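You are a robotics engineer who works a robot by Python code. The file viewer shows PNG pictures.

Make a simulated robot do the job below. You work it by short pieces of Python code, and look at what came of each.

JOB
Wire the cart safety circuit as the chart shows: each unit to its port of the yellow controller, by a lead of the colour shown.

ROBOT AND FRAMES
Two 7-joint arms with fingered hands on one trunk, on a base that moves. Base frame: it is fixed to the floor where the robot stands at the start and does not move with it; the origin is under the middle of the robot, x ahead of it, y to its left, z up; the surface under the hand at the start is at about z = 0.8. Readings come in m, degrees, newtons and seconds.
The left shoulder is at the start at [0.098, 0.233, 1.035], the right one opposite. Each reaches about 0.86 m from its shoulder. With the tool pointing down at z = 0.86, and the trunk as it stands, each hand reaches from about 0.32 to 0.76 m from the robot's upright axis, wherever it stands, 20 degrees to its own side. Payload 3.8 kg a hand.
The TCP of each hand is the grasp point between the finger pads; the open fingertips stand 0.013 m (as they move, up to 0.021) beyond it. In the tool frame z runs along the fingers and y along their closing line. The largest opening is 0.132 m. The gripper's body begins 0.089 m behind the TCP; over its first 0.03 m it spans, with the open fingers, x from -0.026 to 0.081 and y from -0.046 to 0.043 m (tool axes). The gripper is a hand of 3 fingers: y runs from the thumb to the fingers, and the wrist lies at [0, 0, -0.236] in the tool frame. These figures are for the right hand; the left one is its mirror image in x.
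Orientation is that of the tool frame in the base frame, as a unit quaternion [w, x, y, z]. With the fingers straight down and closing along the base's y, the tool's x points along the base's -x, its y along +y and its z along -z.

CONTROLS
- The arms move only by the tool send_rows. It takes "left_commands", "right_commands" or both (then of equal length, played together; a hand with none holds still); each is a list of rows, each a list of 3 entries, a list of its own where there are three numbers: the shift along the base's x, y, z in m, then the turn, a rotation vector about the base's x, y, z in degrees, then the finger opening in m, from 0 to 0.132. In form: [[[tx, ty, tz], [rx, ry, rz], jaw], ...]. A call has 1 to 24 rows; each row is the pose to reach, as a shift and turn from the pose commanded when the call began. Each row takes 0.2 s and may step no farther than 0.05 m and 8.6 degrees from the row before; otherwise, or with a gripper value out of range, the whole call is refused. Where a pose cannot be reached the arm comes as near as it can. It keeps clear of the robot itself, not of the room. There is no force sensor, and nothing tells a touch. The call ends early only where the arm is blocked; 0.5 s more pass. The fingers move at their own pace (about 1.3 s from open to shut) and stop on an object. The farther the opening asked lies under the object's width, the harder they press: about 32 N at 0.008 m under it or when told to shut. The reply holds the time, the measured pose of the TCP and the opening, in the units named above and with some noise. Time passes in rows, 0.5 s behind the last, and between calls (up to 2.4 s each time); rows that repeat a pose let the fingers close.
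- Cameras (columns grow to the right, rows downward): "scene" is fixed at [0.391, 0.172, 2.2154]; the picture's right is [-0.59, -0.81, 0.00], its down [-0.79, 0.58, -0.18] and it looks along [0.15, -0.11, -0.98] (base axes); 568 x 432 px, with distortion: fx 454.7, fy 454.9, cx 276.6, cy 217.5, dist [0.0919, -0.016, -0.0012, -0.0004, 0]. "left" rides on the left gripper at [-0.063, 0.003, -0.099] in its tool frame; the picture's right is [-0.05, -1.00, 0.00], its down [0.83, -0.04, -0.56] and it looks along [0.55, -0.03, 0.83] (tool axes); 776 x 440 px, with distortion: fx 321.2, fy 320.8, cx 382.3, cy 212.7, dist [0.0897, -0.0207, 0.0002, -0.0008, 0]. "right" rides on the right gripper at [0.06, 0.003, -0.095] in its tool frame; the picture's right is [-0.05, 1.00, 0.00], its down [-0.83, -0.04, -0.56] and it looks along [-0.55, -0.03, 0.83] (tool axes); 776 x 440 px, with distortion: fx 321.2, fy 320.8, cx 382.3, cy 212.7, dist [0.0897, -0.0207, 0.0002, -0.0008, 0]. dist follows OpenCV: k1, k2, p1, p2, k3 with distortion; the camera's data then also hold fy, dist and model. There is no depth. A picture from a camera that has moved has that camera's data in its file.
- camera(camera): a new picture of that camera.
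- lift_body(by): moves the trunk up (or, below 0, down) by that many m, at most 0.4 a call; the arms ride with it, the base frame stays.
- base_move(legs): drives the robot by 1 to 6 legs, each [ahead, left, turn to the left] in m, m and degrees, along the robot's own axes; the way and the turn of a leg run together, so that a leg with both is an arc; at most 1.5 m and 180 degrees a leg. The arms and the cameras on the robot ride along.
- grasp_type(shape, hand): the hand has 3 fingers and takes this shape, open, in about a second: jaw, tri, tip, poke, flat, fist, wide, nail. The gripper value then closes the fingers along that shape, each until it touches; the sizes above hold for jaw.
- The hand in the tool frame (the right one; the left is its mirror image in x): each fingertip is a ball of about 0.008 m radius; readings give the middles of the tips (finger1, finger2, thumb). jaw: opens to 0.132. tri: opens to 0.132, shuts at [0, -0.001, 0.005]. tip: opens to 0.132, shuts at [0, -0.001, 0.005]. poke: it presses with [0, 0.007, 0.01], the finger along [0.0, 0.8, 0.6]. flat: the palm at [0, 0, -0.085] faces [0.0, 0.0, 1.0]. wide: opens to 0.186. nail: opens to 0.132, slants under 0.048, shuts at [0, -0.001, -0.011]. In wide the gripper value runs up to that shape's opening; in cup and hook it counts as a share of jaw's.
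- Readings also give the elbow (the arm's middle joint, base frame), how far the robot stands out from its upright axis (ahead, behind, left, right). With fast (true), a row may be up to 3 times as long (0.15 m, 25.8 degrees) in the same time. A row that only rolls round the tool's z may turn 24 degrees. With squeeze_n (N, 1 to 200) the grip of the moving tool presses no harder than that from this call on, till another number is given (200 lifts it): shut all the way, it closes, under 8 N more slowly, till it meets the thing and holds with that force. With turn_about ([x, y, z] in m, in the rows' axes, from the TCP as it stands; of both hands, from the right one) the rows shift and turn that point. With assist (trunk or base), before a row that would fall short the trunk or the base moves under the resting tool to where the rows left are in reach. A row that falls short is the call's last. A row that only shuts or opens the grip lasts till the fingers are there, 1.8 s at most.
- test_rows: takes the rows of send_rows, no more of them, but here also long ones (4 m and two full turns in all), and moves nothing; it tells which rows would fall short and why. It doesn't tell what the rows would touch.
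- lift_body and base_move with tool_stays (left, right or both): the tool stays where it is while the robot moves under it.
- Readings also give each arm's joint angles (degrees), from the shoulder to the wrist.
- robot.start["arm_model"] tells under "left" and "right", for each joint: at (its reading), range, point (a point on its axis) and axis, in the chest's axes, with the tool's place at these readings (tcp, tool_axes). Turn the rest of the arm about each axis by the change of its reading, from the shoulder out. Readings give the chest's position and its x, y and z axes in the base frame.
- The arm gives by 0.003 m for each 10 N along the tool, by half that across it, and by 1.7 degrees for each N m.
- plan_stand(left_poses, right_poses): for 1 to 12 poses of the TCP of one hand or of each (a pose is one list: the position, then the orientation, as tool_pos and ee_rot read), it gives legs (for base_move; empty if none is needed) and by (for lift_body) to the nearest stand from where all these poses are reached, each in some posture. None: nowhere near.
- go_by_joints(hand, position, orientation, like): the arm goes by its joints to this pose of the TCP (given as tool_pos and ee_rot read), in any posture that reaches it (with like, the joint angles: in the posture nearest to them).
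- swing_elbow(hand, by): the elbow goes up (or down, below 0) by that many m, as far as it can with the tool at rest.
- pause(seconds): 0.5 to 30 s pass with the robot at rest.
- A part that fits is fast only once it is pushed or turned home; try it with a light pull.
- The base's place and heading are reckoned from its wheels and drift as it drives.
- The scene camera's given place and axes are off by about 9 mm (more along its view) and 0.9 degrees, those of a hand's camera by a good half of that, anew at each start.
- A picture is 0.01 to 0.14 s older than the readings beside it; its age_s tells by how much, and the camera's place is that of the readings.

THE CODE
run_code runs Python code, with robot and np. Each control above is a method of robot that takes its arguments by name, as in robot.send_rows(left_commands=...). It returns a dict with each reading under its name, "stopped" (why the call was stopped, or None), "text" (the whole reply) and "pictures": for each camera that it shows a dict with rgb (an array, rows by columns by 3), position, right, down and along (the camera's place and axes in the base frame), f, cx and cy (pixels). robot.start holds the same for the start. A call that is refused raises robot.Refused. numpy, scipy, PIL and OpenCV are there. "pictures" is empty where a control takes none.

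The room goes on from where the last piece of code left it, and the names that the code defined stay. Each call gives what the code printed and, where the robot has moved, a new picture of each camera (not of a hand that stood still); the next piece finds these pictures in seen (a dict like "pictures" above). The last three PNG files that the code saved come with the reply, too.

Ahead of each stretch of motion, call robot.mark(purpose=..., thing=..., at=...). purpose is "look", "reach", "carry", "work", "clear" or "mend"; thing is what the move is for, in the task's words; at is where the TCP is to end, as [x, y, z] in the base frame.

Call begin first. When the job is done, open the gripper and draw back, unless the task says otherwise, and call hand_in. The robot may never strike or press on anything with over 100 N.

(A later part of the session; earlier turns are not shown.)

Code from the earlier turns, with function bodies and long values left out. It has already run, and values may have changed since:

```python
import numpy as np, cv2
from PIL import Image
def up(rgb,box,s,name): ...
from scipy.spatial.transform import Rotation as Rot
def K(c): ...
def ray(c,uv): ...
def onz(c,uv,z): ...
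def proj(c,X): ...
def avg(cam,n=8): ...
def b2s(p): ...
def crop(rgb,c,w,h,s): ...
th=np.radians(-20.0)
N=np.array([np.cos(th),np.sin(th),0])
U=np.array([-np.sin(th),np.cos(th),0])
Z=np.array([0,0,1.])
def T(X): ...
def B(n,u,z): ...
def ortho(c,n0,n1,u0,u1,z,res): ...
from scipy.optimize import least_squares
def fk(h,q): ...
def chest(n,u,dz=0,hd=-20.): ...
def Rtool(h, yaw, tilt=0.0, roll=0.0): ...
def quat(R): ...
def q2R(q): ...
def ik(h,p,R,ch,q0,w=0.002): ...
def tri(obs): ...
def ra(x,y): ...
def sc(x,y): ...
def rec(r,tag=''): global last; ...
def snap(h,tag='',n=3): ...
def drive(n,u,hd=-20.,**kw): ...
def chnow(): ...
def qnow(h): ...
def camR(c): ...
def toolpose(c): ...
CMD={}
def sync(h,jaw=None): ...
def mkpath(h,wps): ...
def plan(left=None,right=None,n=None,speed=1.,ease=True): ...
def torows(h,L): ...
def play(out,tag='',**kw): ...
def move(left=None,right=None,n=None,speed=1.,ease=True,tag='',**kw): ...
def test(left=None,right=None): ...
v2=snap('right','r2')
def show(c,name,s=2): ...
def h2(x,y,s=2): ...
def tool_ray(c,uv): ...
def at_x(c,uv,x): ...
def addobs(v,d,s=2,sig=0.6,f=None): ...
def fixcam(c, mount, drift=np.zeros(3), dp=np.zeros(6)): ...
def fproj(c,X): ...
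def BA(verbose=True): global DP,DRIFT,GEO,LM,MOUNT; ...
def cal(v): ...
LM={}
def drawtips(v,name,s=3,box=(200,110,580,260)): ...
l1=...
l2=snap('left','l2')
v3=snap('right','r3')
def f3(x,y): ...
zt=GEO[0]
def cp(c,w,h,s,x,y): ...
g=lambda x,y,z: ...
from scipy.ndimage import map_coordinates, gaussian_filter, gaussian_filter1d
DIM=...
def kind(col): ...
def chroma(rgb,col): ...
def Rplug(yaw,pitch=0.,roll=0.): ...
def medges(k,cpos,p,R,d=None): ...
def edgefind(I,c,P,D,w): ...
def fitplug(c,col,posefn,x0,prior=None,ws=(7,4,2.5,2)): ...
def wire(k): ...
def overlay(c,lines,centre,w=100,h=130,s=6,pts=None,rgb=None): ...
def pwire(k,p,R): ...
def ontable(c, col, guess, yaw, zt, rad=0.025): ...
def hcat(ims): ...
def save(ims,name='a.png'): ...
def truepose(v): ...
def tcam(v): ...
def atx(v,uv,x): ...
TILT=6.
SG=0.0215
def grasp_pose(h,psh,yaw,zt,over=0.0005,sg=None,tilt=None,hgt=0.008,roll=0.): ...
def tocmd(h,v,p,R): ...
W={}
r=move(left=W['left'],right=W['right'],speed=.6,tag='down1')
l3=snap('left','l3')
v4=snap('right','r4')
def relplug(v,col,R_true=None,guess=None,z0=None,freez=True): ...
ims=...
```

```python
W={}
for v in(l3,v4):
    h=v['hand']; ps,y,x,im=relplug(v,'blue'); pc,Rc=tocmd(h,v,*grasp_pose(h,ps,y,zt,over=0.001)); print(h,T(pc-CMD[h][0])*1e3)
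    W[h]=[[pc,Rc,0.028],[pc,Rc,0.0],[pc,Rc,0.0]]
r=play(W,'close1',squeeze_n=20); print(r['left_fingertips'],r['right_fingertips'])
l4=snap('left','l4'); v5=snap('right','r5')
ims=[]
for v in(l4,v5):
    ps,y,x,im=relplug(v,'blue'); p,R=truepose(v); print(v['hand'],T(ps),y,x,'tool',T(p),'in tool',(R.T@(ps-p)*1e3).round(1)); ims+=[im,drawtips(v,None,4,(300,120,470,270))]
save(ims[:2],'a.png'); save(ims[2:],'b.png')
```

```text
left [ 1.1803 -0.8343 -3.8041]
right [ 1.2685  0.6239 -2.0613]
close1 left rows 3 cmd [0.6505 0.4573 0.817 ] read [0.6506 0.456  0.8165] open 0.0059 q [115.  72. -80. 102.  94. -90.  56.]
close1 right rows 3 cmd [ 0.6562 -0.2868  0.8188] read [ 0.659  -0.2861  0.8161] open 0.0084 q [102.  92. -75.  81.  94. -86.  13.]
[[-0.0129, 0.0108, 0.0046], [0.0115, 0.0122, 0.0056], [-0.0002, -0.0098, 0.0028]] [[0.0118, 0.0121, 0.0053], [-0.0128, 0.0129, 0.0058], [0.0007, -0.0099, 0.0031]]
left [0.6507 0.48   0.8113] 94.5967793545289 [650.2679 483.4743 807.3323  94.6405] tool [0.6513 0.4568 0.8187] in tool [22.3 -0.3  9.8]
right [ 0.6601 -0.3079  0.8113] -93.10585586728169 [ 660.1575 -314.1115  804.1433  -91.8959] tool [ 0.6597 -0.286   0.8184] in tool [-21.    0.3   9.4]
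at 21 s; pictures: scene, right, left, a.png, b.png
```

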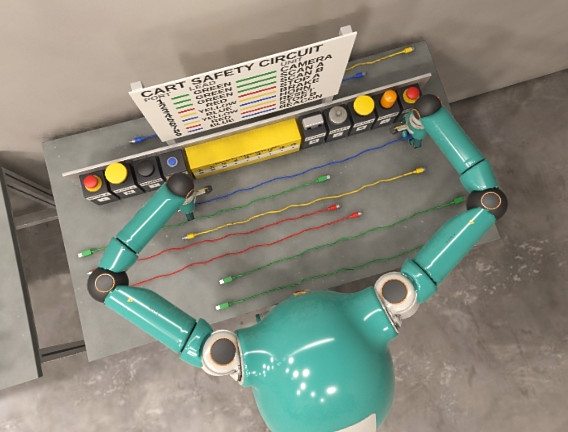

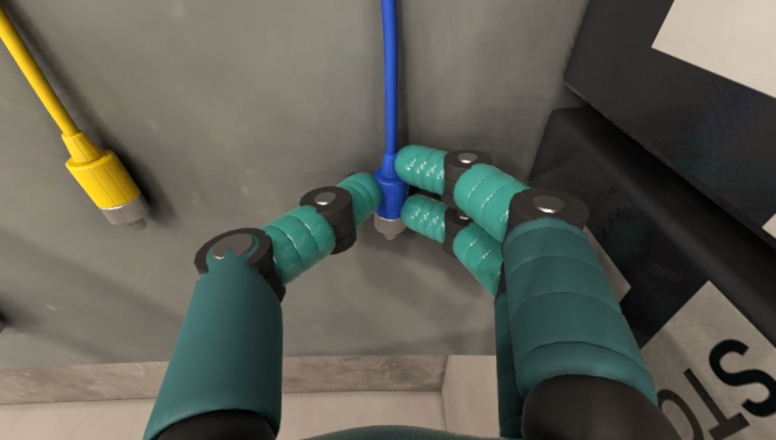

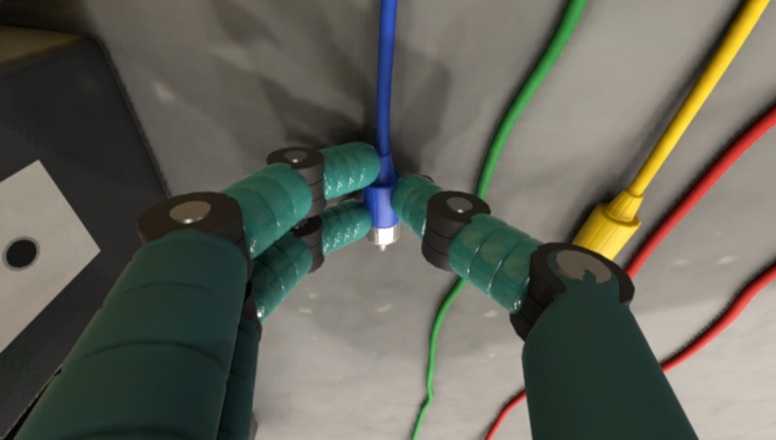

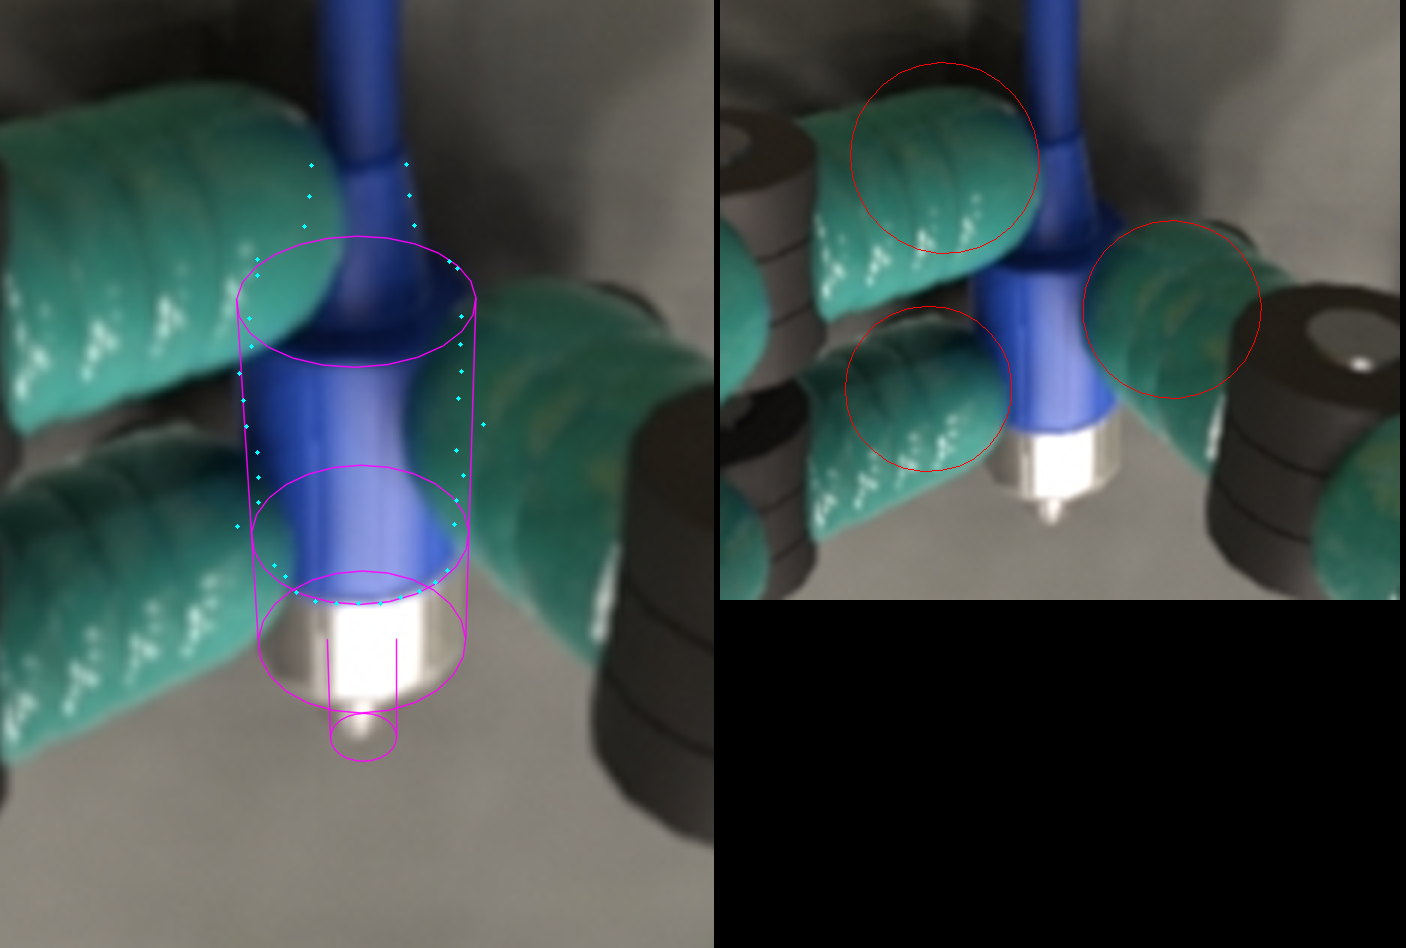

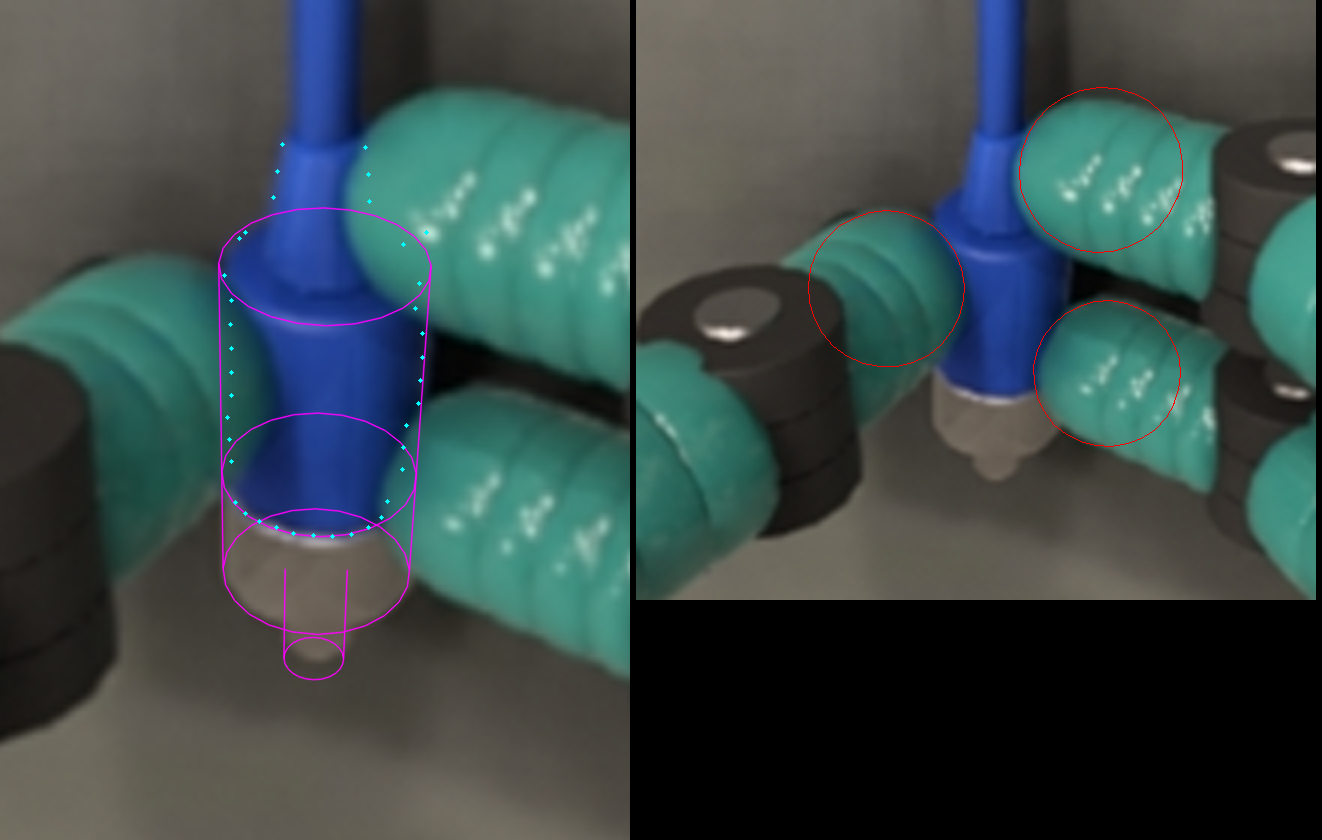

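```python
def backproj(c,uv):
    # nearest of table plane and panel face
    d=ray(c,uv); o=c['position']; t1=(zt-o[2])/d[:,2]
    nf=N-GEO[2]*U; t2=(GEO[1]-GEO[2]*.22-o@nf)/(d@nf); t2=np.where(t2>0,t2,9); t1=np.where(t1>0,t1,9)
    return o+d*np.minimum(t1,t2)[:,None]
def relmotion(va,vb,extra=None):
    ca=cal(va); ga,gb=[cv2.cvtColor(v['rgb'],cv2.COLOR_RGB2GRAY) for v in(va,vb)]
    def hm(v):
        r,g,b=[v['rgb'][...,i].astype(int) for i in range(3)]; m=((g>r+12)&(b>r+6)&(abs(g-b)<40)).astype(np.uint8); return cv2.dilate(m,np.ones((35,35)))
    mask=(1-(hm(va)|hm(vb)))*255; mask[:,330:440]=0; mask[340:]=0
    p=cv2.goodFeaturesToTrack(ga,80,0.01,8,mask=mask.astype(np.uint8))
    q,st,_=cv2.calcOpticalFlowPyrLK(ga,gb,p,None,winSize=(15,15),maxLevel=2); p=p[st==1]; q=q[st==1]; X=backproj(ca,p)
    def f(x):
        c=dict(ca); R=Rot.from_rotvec(np.radians(x[3:])).as_matrix(); c['position']=ca['position']+B(*x[:3])*1e-3
        for k in('right','down','along'): c[k]=R@ca[k]
        return np.r_[(fproj(c,X)-q).ravel()/.3,x[3:]/.1]
    s=least_squares(f,np.zeros(6),loss='cauchy'); return s.x,len(p),np.median(abs(s.fun))*.3
print(relmotion(v4,v5),relmotion(l3,l4))
Image.fromarray(np.vstack([np.hstack([v4['rgb'],v5['rgb']]),np.hstack([l3['rgb'],l4['rgb']])])).save('a.png')
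for v in (v4,v5):
    ps,y,info,im=ontable(cal(v),'yellow',LM['yR'],-90,zt); x,i2=fitplug(cal(v),'yellow',lambda x:(B(*x[:3])*1e-3,Rplug(x[3])),[*T(ps)*1e3,y],ws=(2.5,2)); print(T(ps),y,x)
print(T(LM['yR']))
```

```text
(array([ 0.8514,  0.5326, -1.425 , -0.004 ,  0.0279,  0.0496]), 50, np.float64(0.4698816784641622)) (array([ 1.4921, -1.9063, -3.1539,  0.0546, -0.1576,  0.0517]), 78, np.float64(1.4657973824662918))
[ 0.5478 -0.2979  0.8113] -90.58116805691263 [ 546.1385 -298.9896  809.8247  -90.8129]
[ 0.548  -0.297   0.8113] -90.82566208725265 [ 546.2846 -298.1035  809.7945  -90.9667]
[ 0.5448 -0.2803  0.8112]
at 21 s; pictures: a.png
```

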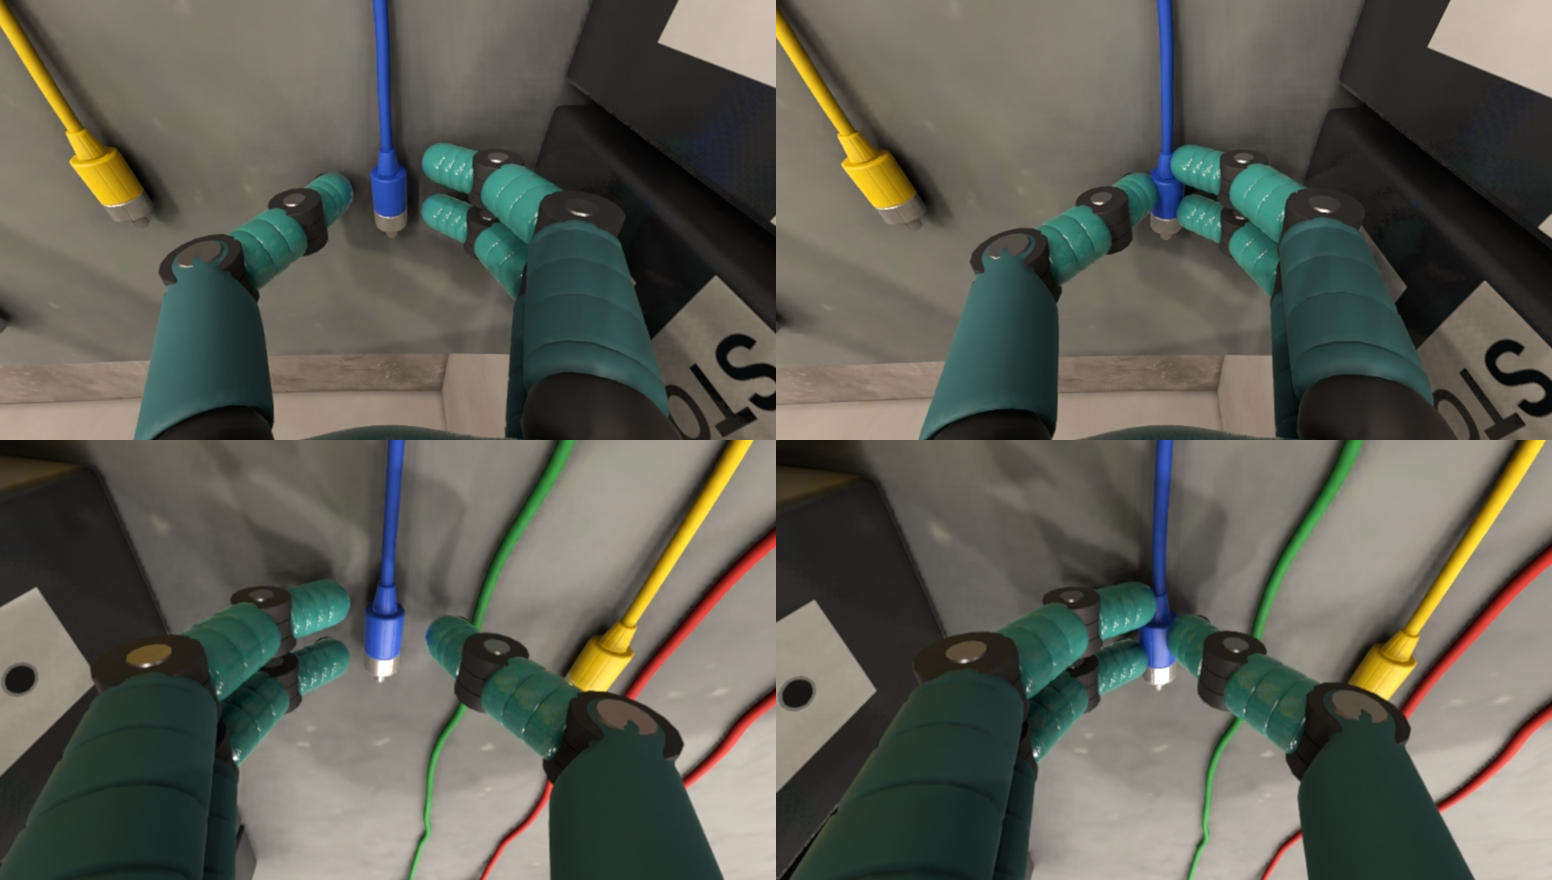

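```python
robot.mark(purpose='mend',thing='deeper grip on the blue plugs',at=(CMD['right'][0]-Z*.004).tolist())
W={h:[[CMD[h][0],CMD[h][1],0.022],[CMD[h][0]-Z*.002,CMD[h][1],0.022],[CMD[h][0]-Z*.004,CMD[h][1],0.022]] for h in CMD}
r=play(W,'deeper'); print(r['left_fingertips'],r['right_fingertips'])
l5=snap('left','l5'); v6=snap('right','r6')
print(relmotion(v5,v6),relmotion(l4,l5))
ims=[]
for v in(l5,v6):
    ps,y,x,im=relplug(v,'blue'); p,R=truepose(v); print(v['hand'],T(ps),y,x,'tool',T(p),'in tool',(R.T@(ps-p)*1e3).round(1)); ims+=[im,drawtips(v,None,4,(300,120,470,270))]
save(ims[:2],'a.png'); save(ims[2:],'b.png')
```

```text
deeper left rows 3 cmd [0.6505 0.4573 0.813 ] read [0.6501 0.4574 0.8144] open 0.0224 q [115.  72. -80. 102.  94. -89.  56.]
deeper right rows 3 cmd [ 0.6562 -0.2868  0.8148] read [ 0.6597 -0.2869  0.8147] open 0.0222 q [102.  92. -75.  81.  94. -85.  13.]
[[-0.0119, 0.0182, 0.0045], [0.0118, 0.019, 0.0054], [0.0003, -0.0199, 0.0044]] [[0.0122, 0.0189, 0.0043], [-0.012, 0.0188, 0.0048], [0.0003, -0.0194, 0.0039]]
(array([ 0.3717, -0.4867, -0.8873,  0.0658, -0.3592,  0.1629]), 46, np.float64(0.4529612496993991)) (array([ 2.608 ,  0.5481, -1.3156, -0.0435,  0.4519,  0.9919]), 74, np.float64(4.100602298708736))
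left [0.6488 0.479  0.8113] 93.8965171812004 [648.8398 479.2116 811.0827  93.8418] tool [0.6517 0.4567 0.8156] in tool [21.8 -2.6  6.6]
right [ 0.6586 -0.3069  0.8113] -92.71775728982679 [ 658.4256 -308.731   809.2186  -92.7679] tool [ 0.6602 -0.2858  0.8164] in tool [-20.5  -1.9   7.3]
at 22 s; pictures: scene, right, left, a.png, b.png
```

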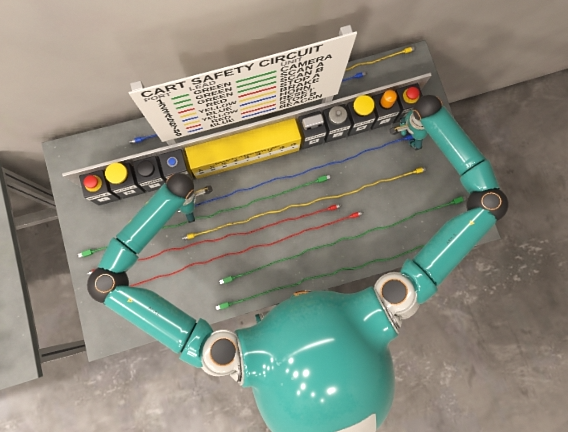

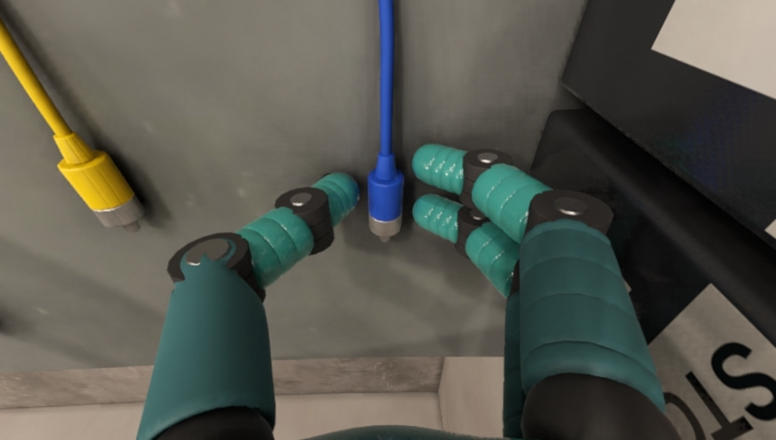

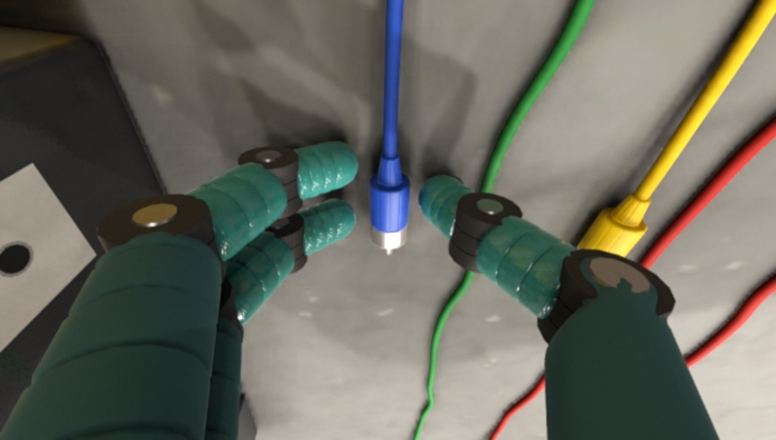

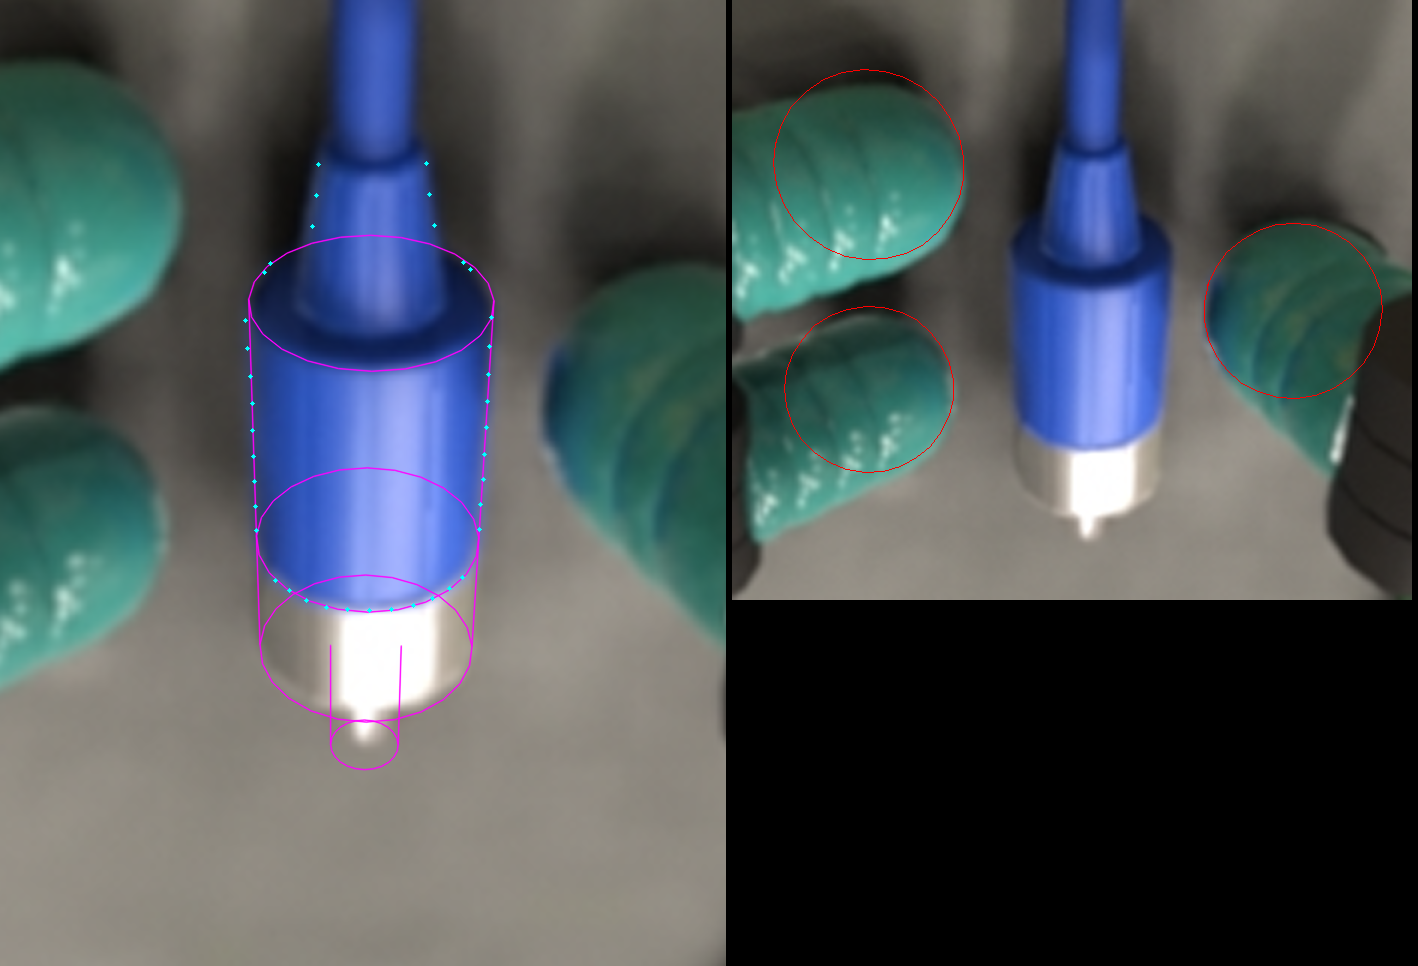

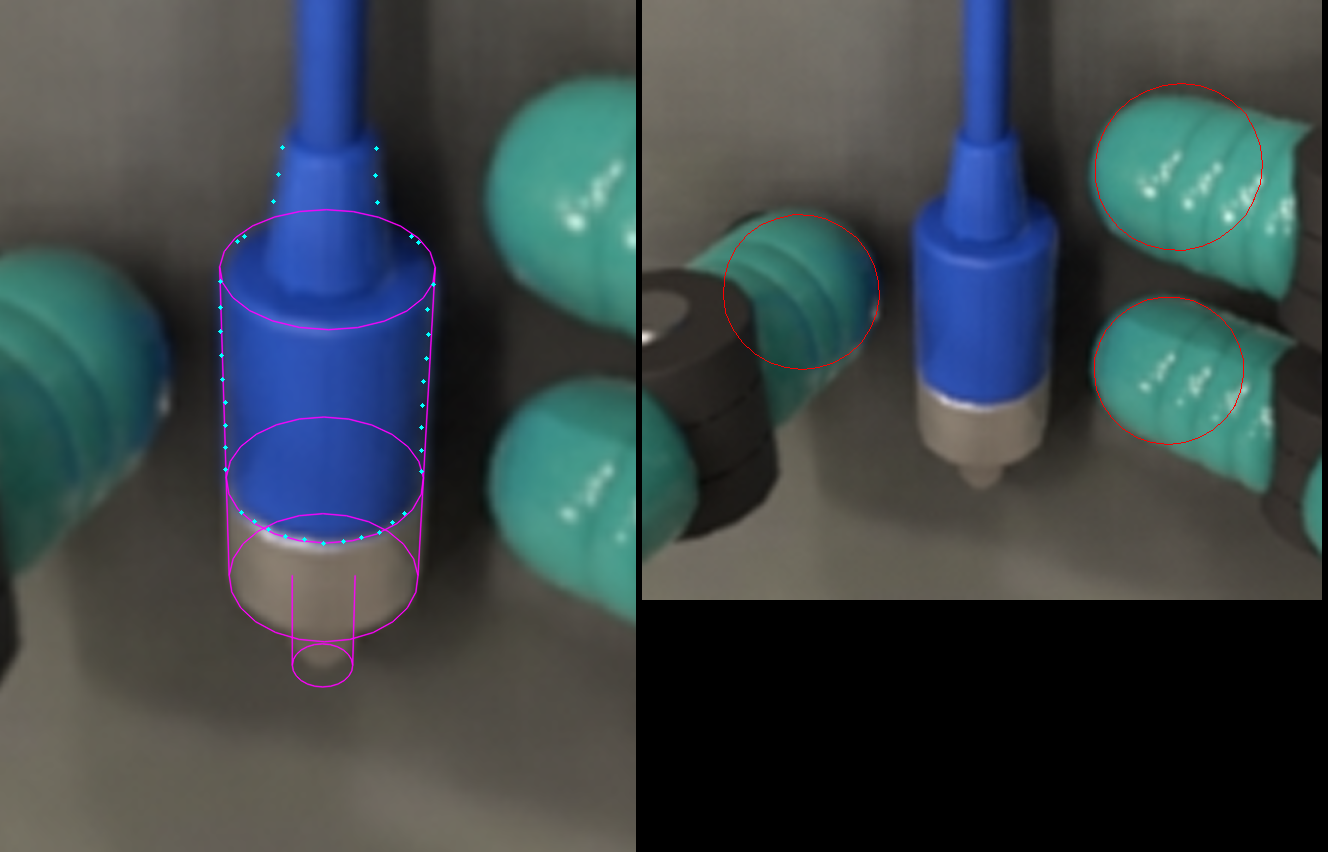

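```python
robot.mark(purpose='reach',thing='both plugs of the front blue lead',at=CMD['right'][0].tolist())
W={h:[[CMD[h][0]+Z*.001,CMD[h][1],0.0],[CMD[h][0]+Z*.001,CMD[h][1],0.0]] for h in CMD}
r=play(W,'close2'); print(r['left_fingertips'],r['right_fingertips'])
l6=snap('left','l6'); v7=snap('right','r7')
ims=[]
for v in(l6,v7):
    ps,y,x,im=relplug(v,'blue'); p,R=truepose(v); print(v['hand'],T(ps),y,x,'tool',T(p),'in tool',(R.T@(ps-p)*1e3).round(1)); ims+=[im,drawtips(v,None,4,(300,120,470,270))]
save(ims[1::2],'a.png')
```

```text
close2 left rows 2 cmd [0.6505 0.4573 0.814 ] read [0.6524 0.4565 0.815 ] open 0.0071 q [115.  72. -80. 102.  94. -90.  56.]
close2 right rows 2 cmd [ 0.6562 -0.2868  0.8158] read [ 0.6608 -0.2864  0.8162] open 0.0078 q [102.  92. -75.  81.  94. -85.  13.]
[[-0.0121, 0.0123, 0.0055], [0.0112, 0.0135, 0.0064], [0.0005, -0.0143, 0.0053]] [[0.012, 0.0122, 0.0043], [-0.0126, 0.0146, 0.0065], [-0.0004, -0.013, 0.005]]
left [0.6491 0.4787 0.8113] 95.69033804090199 [648.6709 483.9562 805.523   95.3127] tool [0.6511 0.4566 0.8163] in tool [21.5 -1.8  7.2]
right [ 0.6607 -0.3081  0.8113] -93.42466305712495 [ 660.6153 -311.5358  807.2987  -93.2018] tool [ 0.6615 -0.2857  0.8184] in tool [-21.5  -1.2   9.4]
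at 23 s; pictures: scene, right, left, a.png
```

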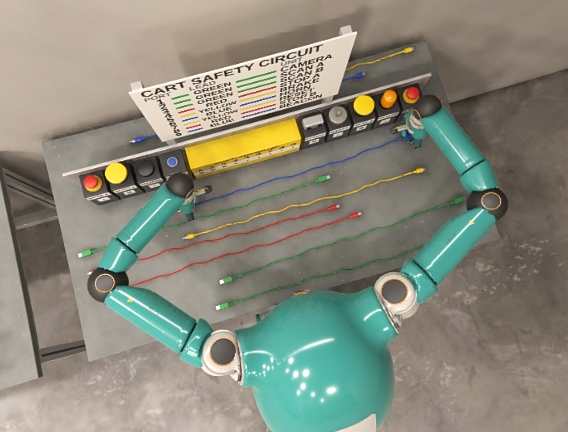

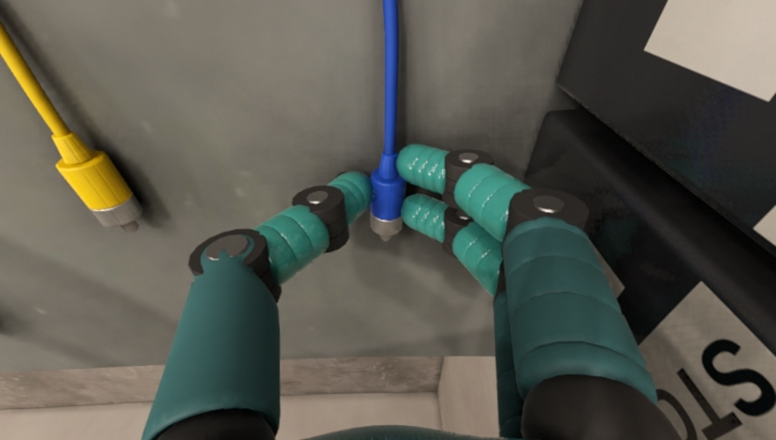

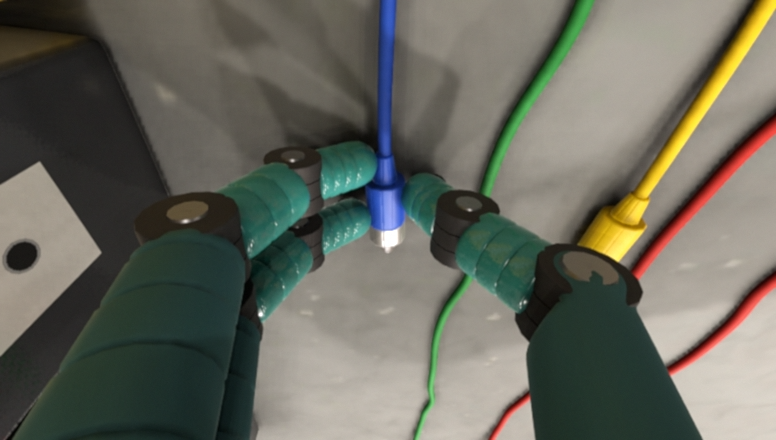

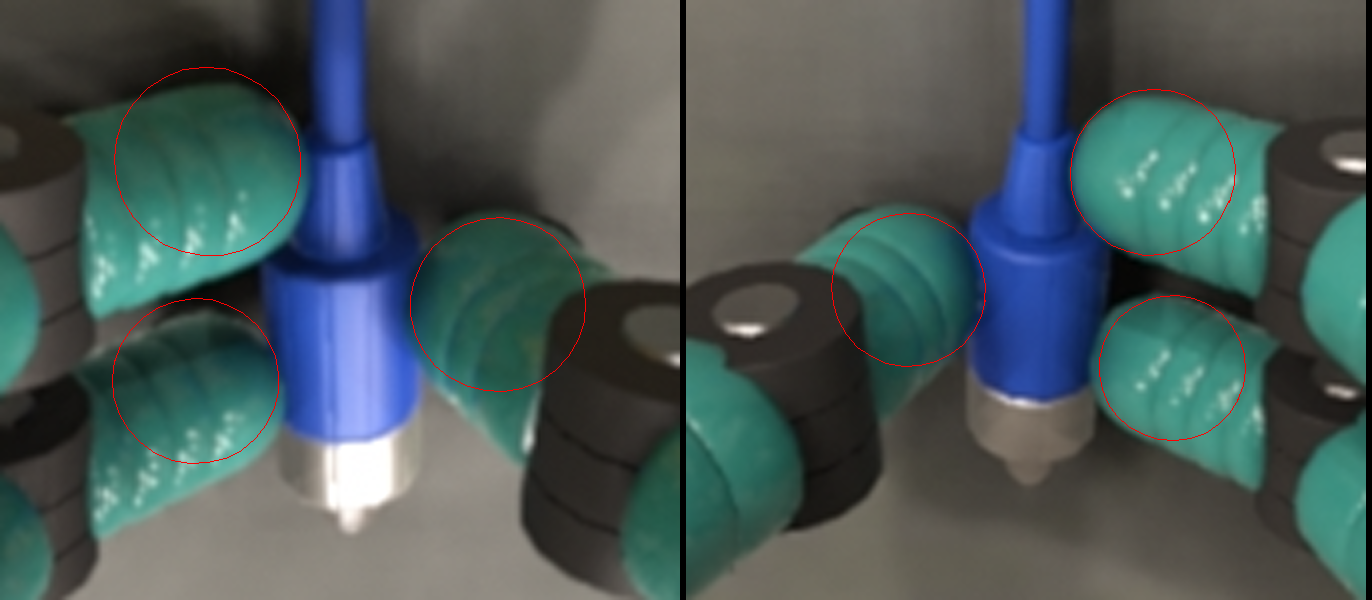

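```python
OFF={}
for h,v in(('left',l6),('right',v7)): OFF[h]=(truepose(v)[0]-CMD[h][0])*[1,1,0]
def wp(h,n,u,z,yaw,jaw=0.,tilt=None,roll=0.): return (B(n,u,z)-OFF[h],Rtool(h,yaw,TILT if tilt is None else tilt,roll),jaw)
print({h:np.degrees(Rot.from_matrix(truepose(v)[1]@CMD[h][1].T).as_rotvec()) for h,v in(('left',l6),('right',v7))},OFF)
wr=[wp('right',.652,-.278,.855,-90),wp('right',.625,-.08,.935,-52),wp('right',.635,.14,.92,-10),wp('right',.668,.197,.872,2.5)]
wl=[wp('left',.648,.455,.85,90),wp('left',.635,.475,.90,52),wp('left',.645,.515,.90,8),wp('left',.675,.529,.872,-5.5)]
test(left=wl,right=wr)
robot.mark(purpose='carry',thing='blue lead to port 6 and HORN',at=B(.708,.197,.86).tolist())
r=move(left=wl,right=wr,speed=.85,tag='carry1'); print(r['left_fingertips'],r['right_fingertips'])
l7=snap('left','l7'); v8=snap('right','r8'); show(l7,'a.png'); show(v8,'b.png')
```

```text
{'left': array([-0.2838, -0.4322,  0.112 ]), 'right': array([ 0.5083, -0.0254, -0.0013])} {'left': array([ 0.0004, -0.0008,  0.    ]), 'right': array([ 0.0053, -0.0008,  0.    ])}
every row is in reach
left fingertips at the last pose, as now bent (base frame): [[0.799, 0.261, 0.865], [0.821, 0.25, 0.867], [0.821, 0.279, 0.867]]
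right fingertips at the last pose, as now bent (base frame): [[0.685, -0.029, 0.863], [0.709, -0.034, 0.864], [0.689, -0.057, 0.865]]
carry1 left rows 17 cmd [0.6744 0.5296 0.872 ] read [0.6745 0.5314 0.872 ] open 0.0069 q [115.  85. -74.  99.  98. -87. -55.]
carry1 right rows 17 cmd [0.6627 0.196  0.872 ] read [0.6669 0.1965 0.8679] open 0.0077 q [123.  43. -71.  88.  91. -94. -20.]
[[-0.0116, 0.0106, 0.0054], [0.0125, 0.0126, 0.0057], [0.0005, -0.0108, 0.0031]] [[0.012, 0.0122, 0.0043], [-0.0119, 0.0129, 0.0055], [-0.0001, -0.0102, 0.0022]]
at 31 s; pictures: scene, right, left, a.png, b.png
```

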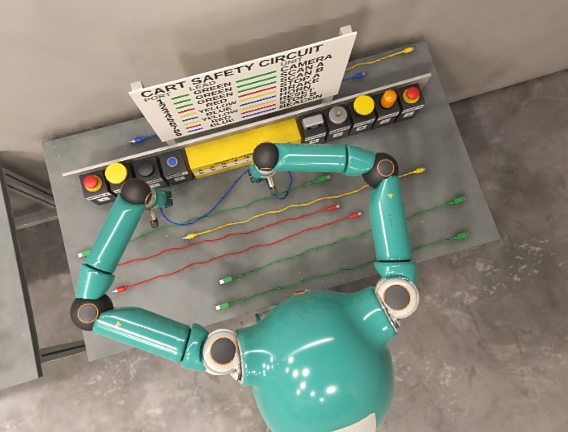

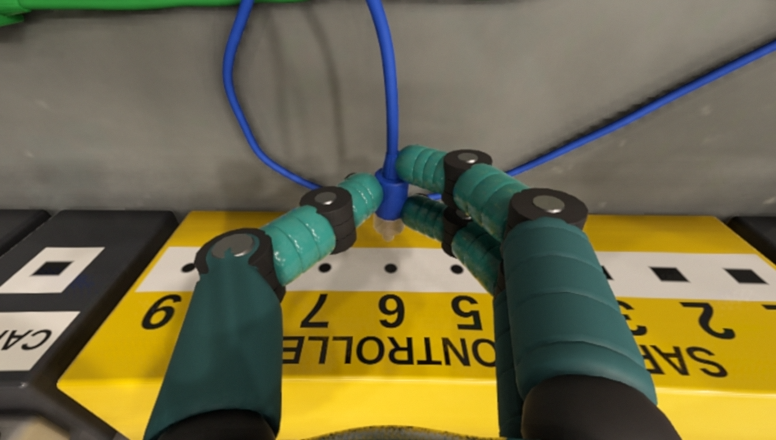

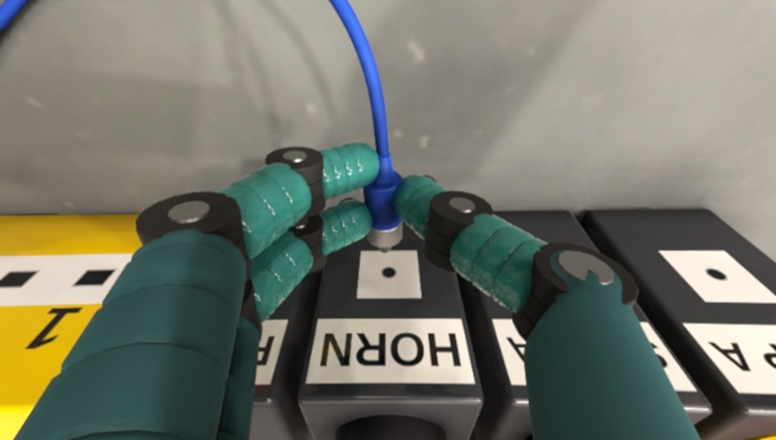

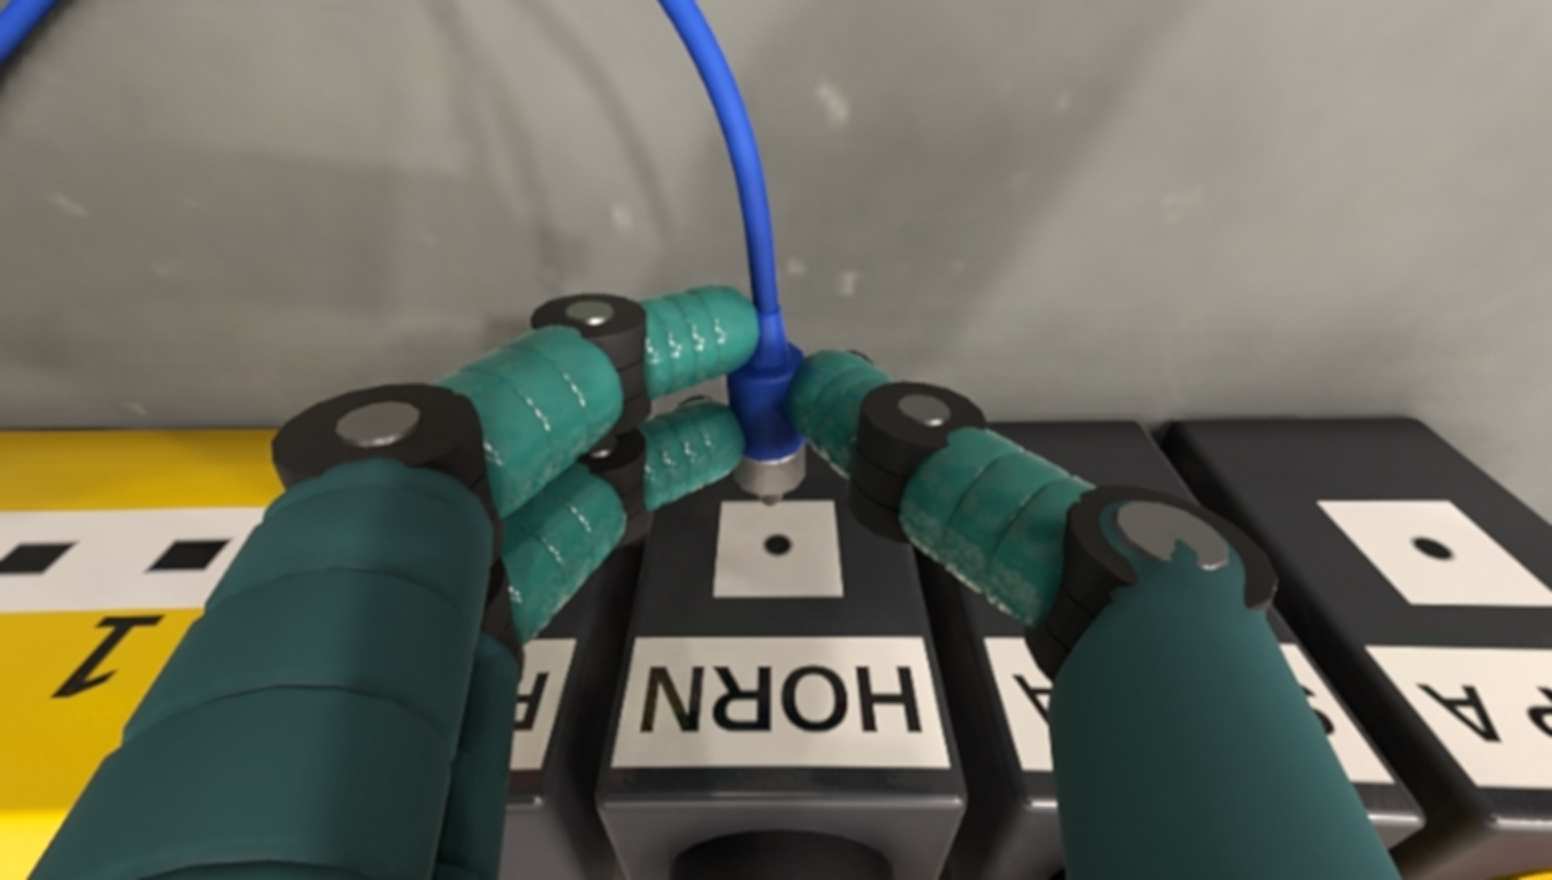

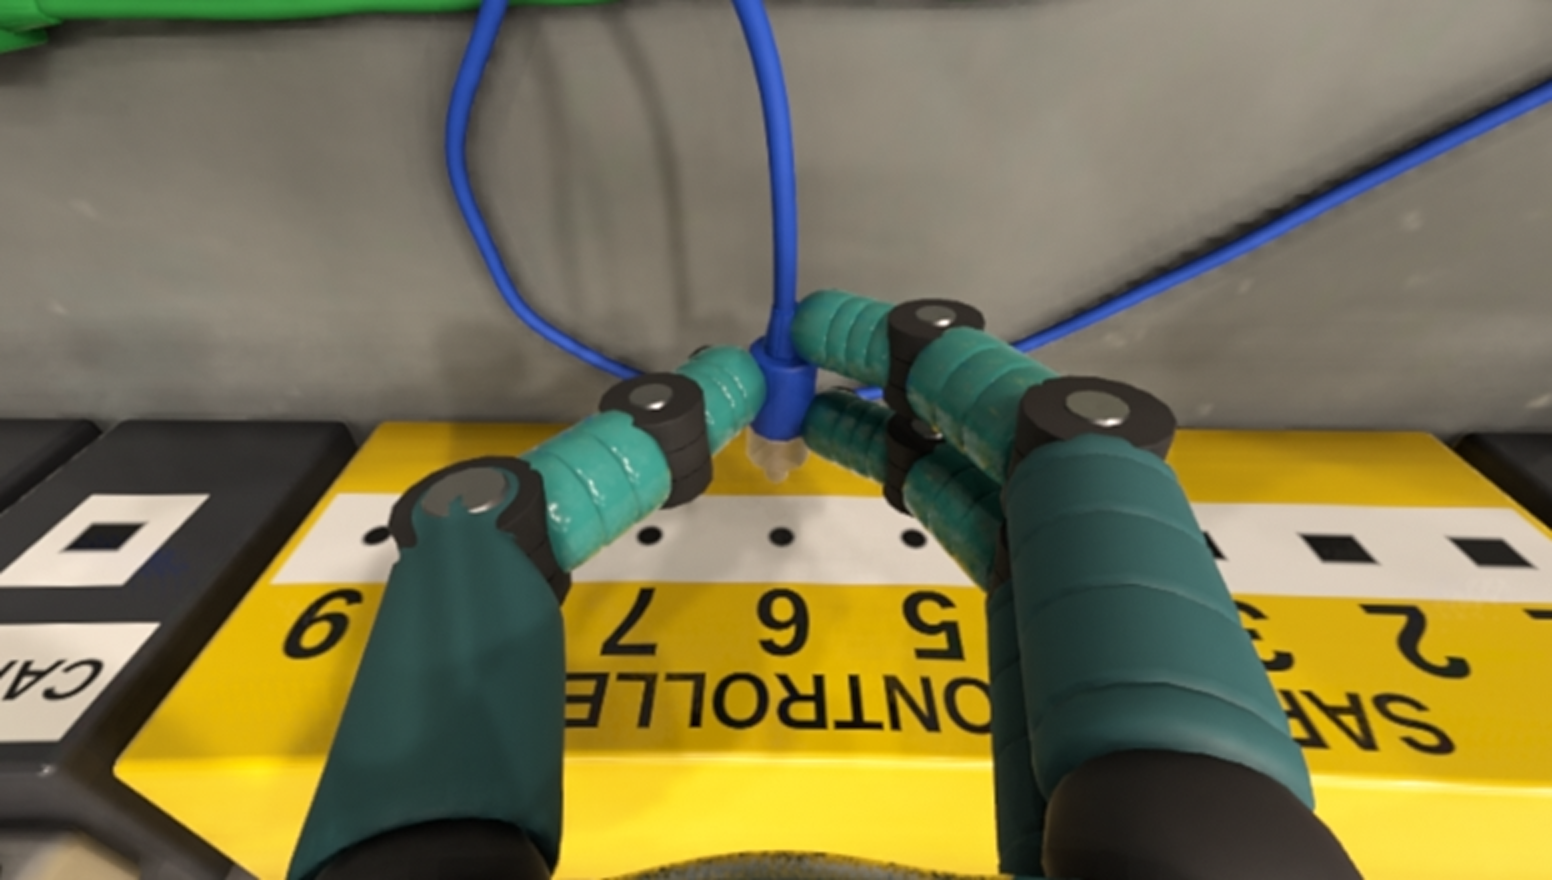

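```python
Image.fromarray(np.vstack([np.hstack([crop(v['rgb'],(387,200),62,125,6) for v in vs]) for vs in ((l5,l4,l6,l7),(v6,v5,v7,v8))])).save('a.png')
```

```text
at 31 s; pictures: a.png
```

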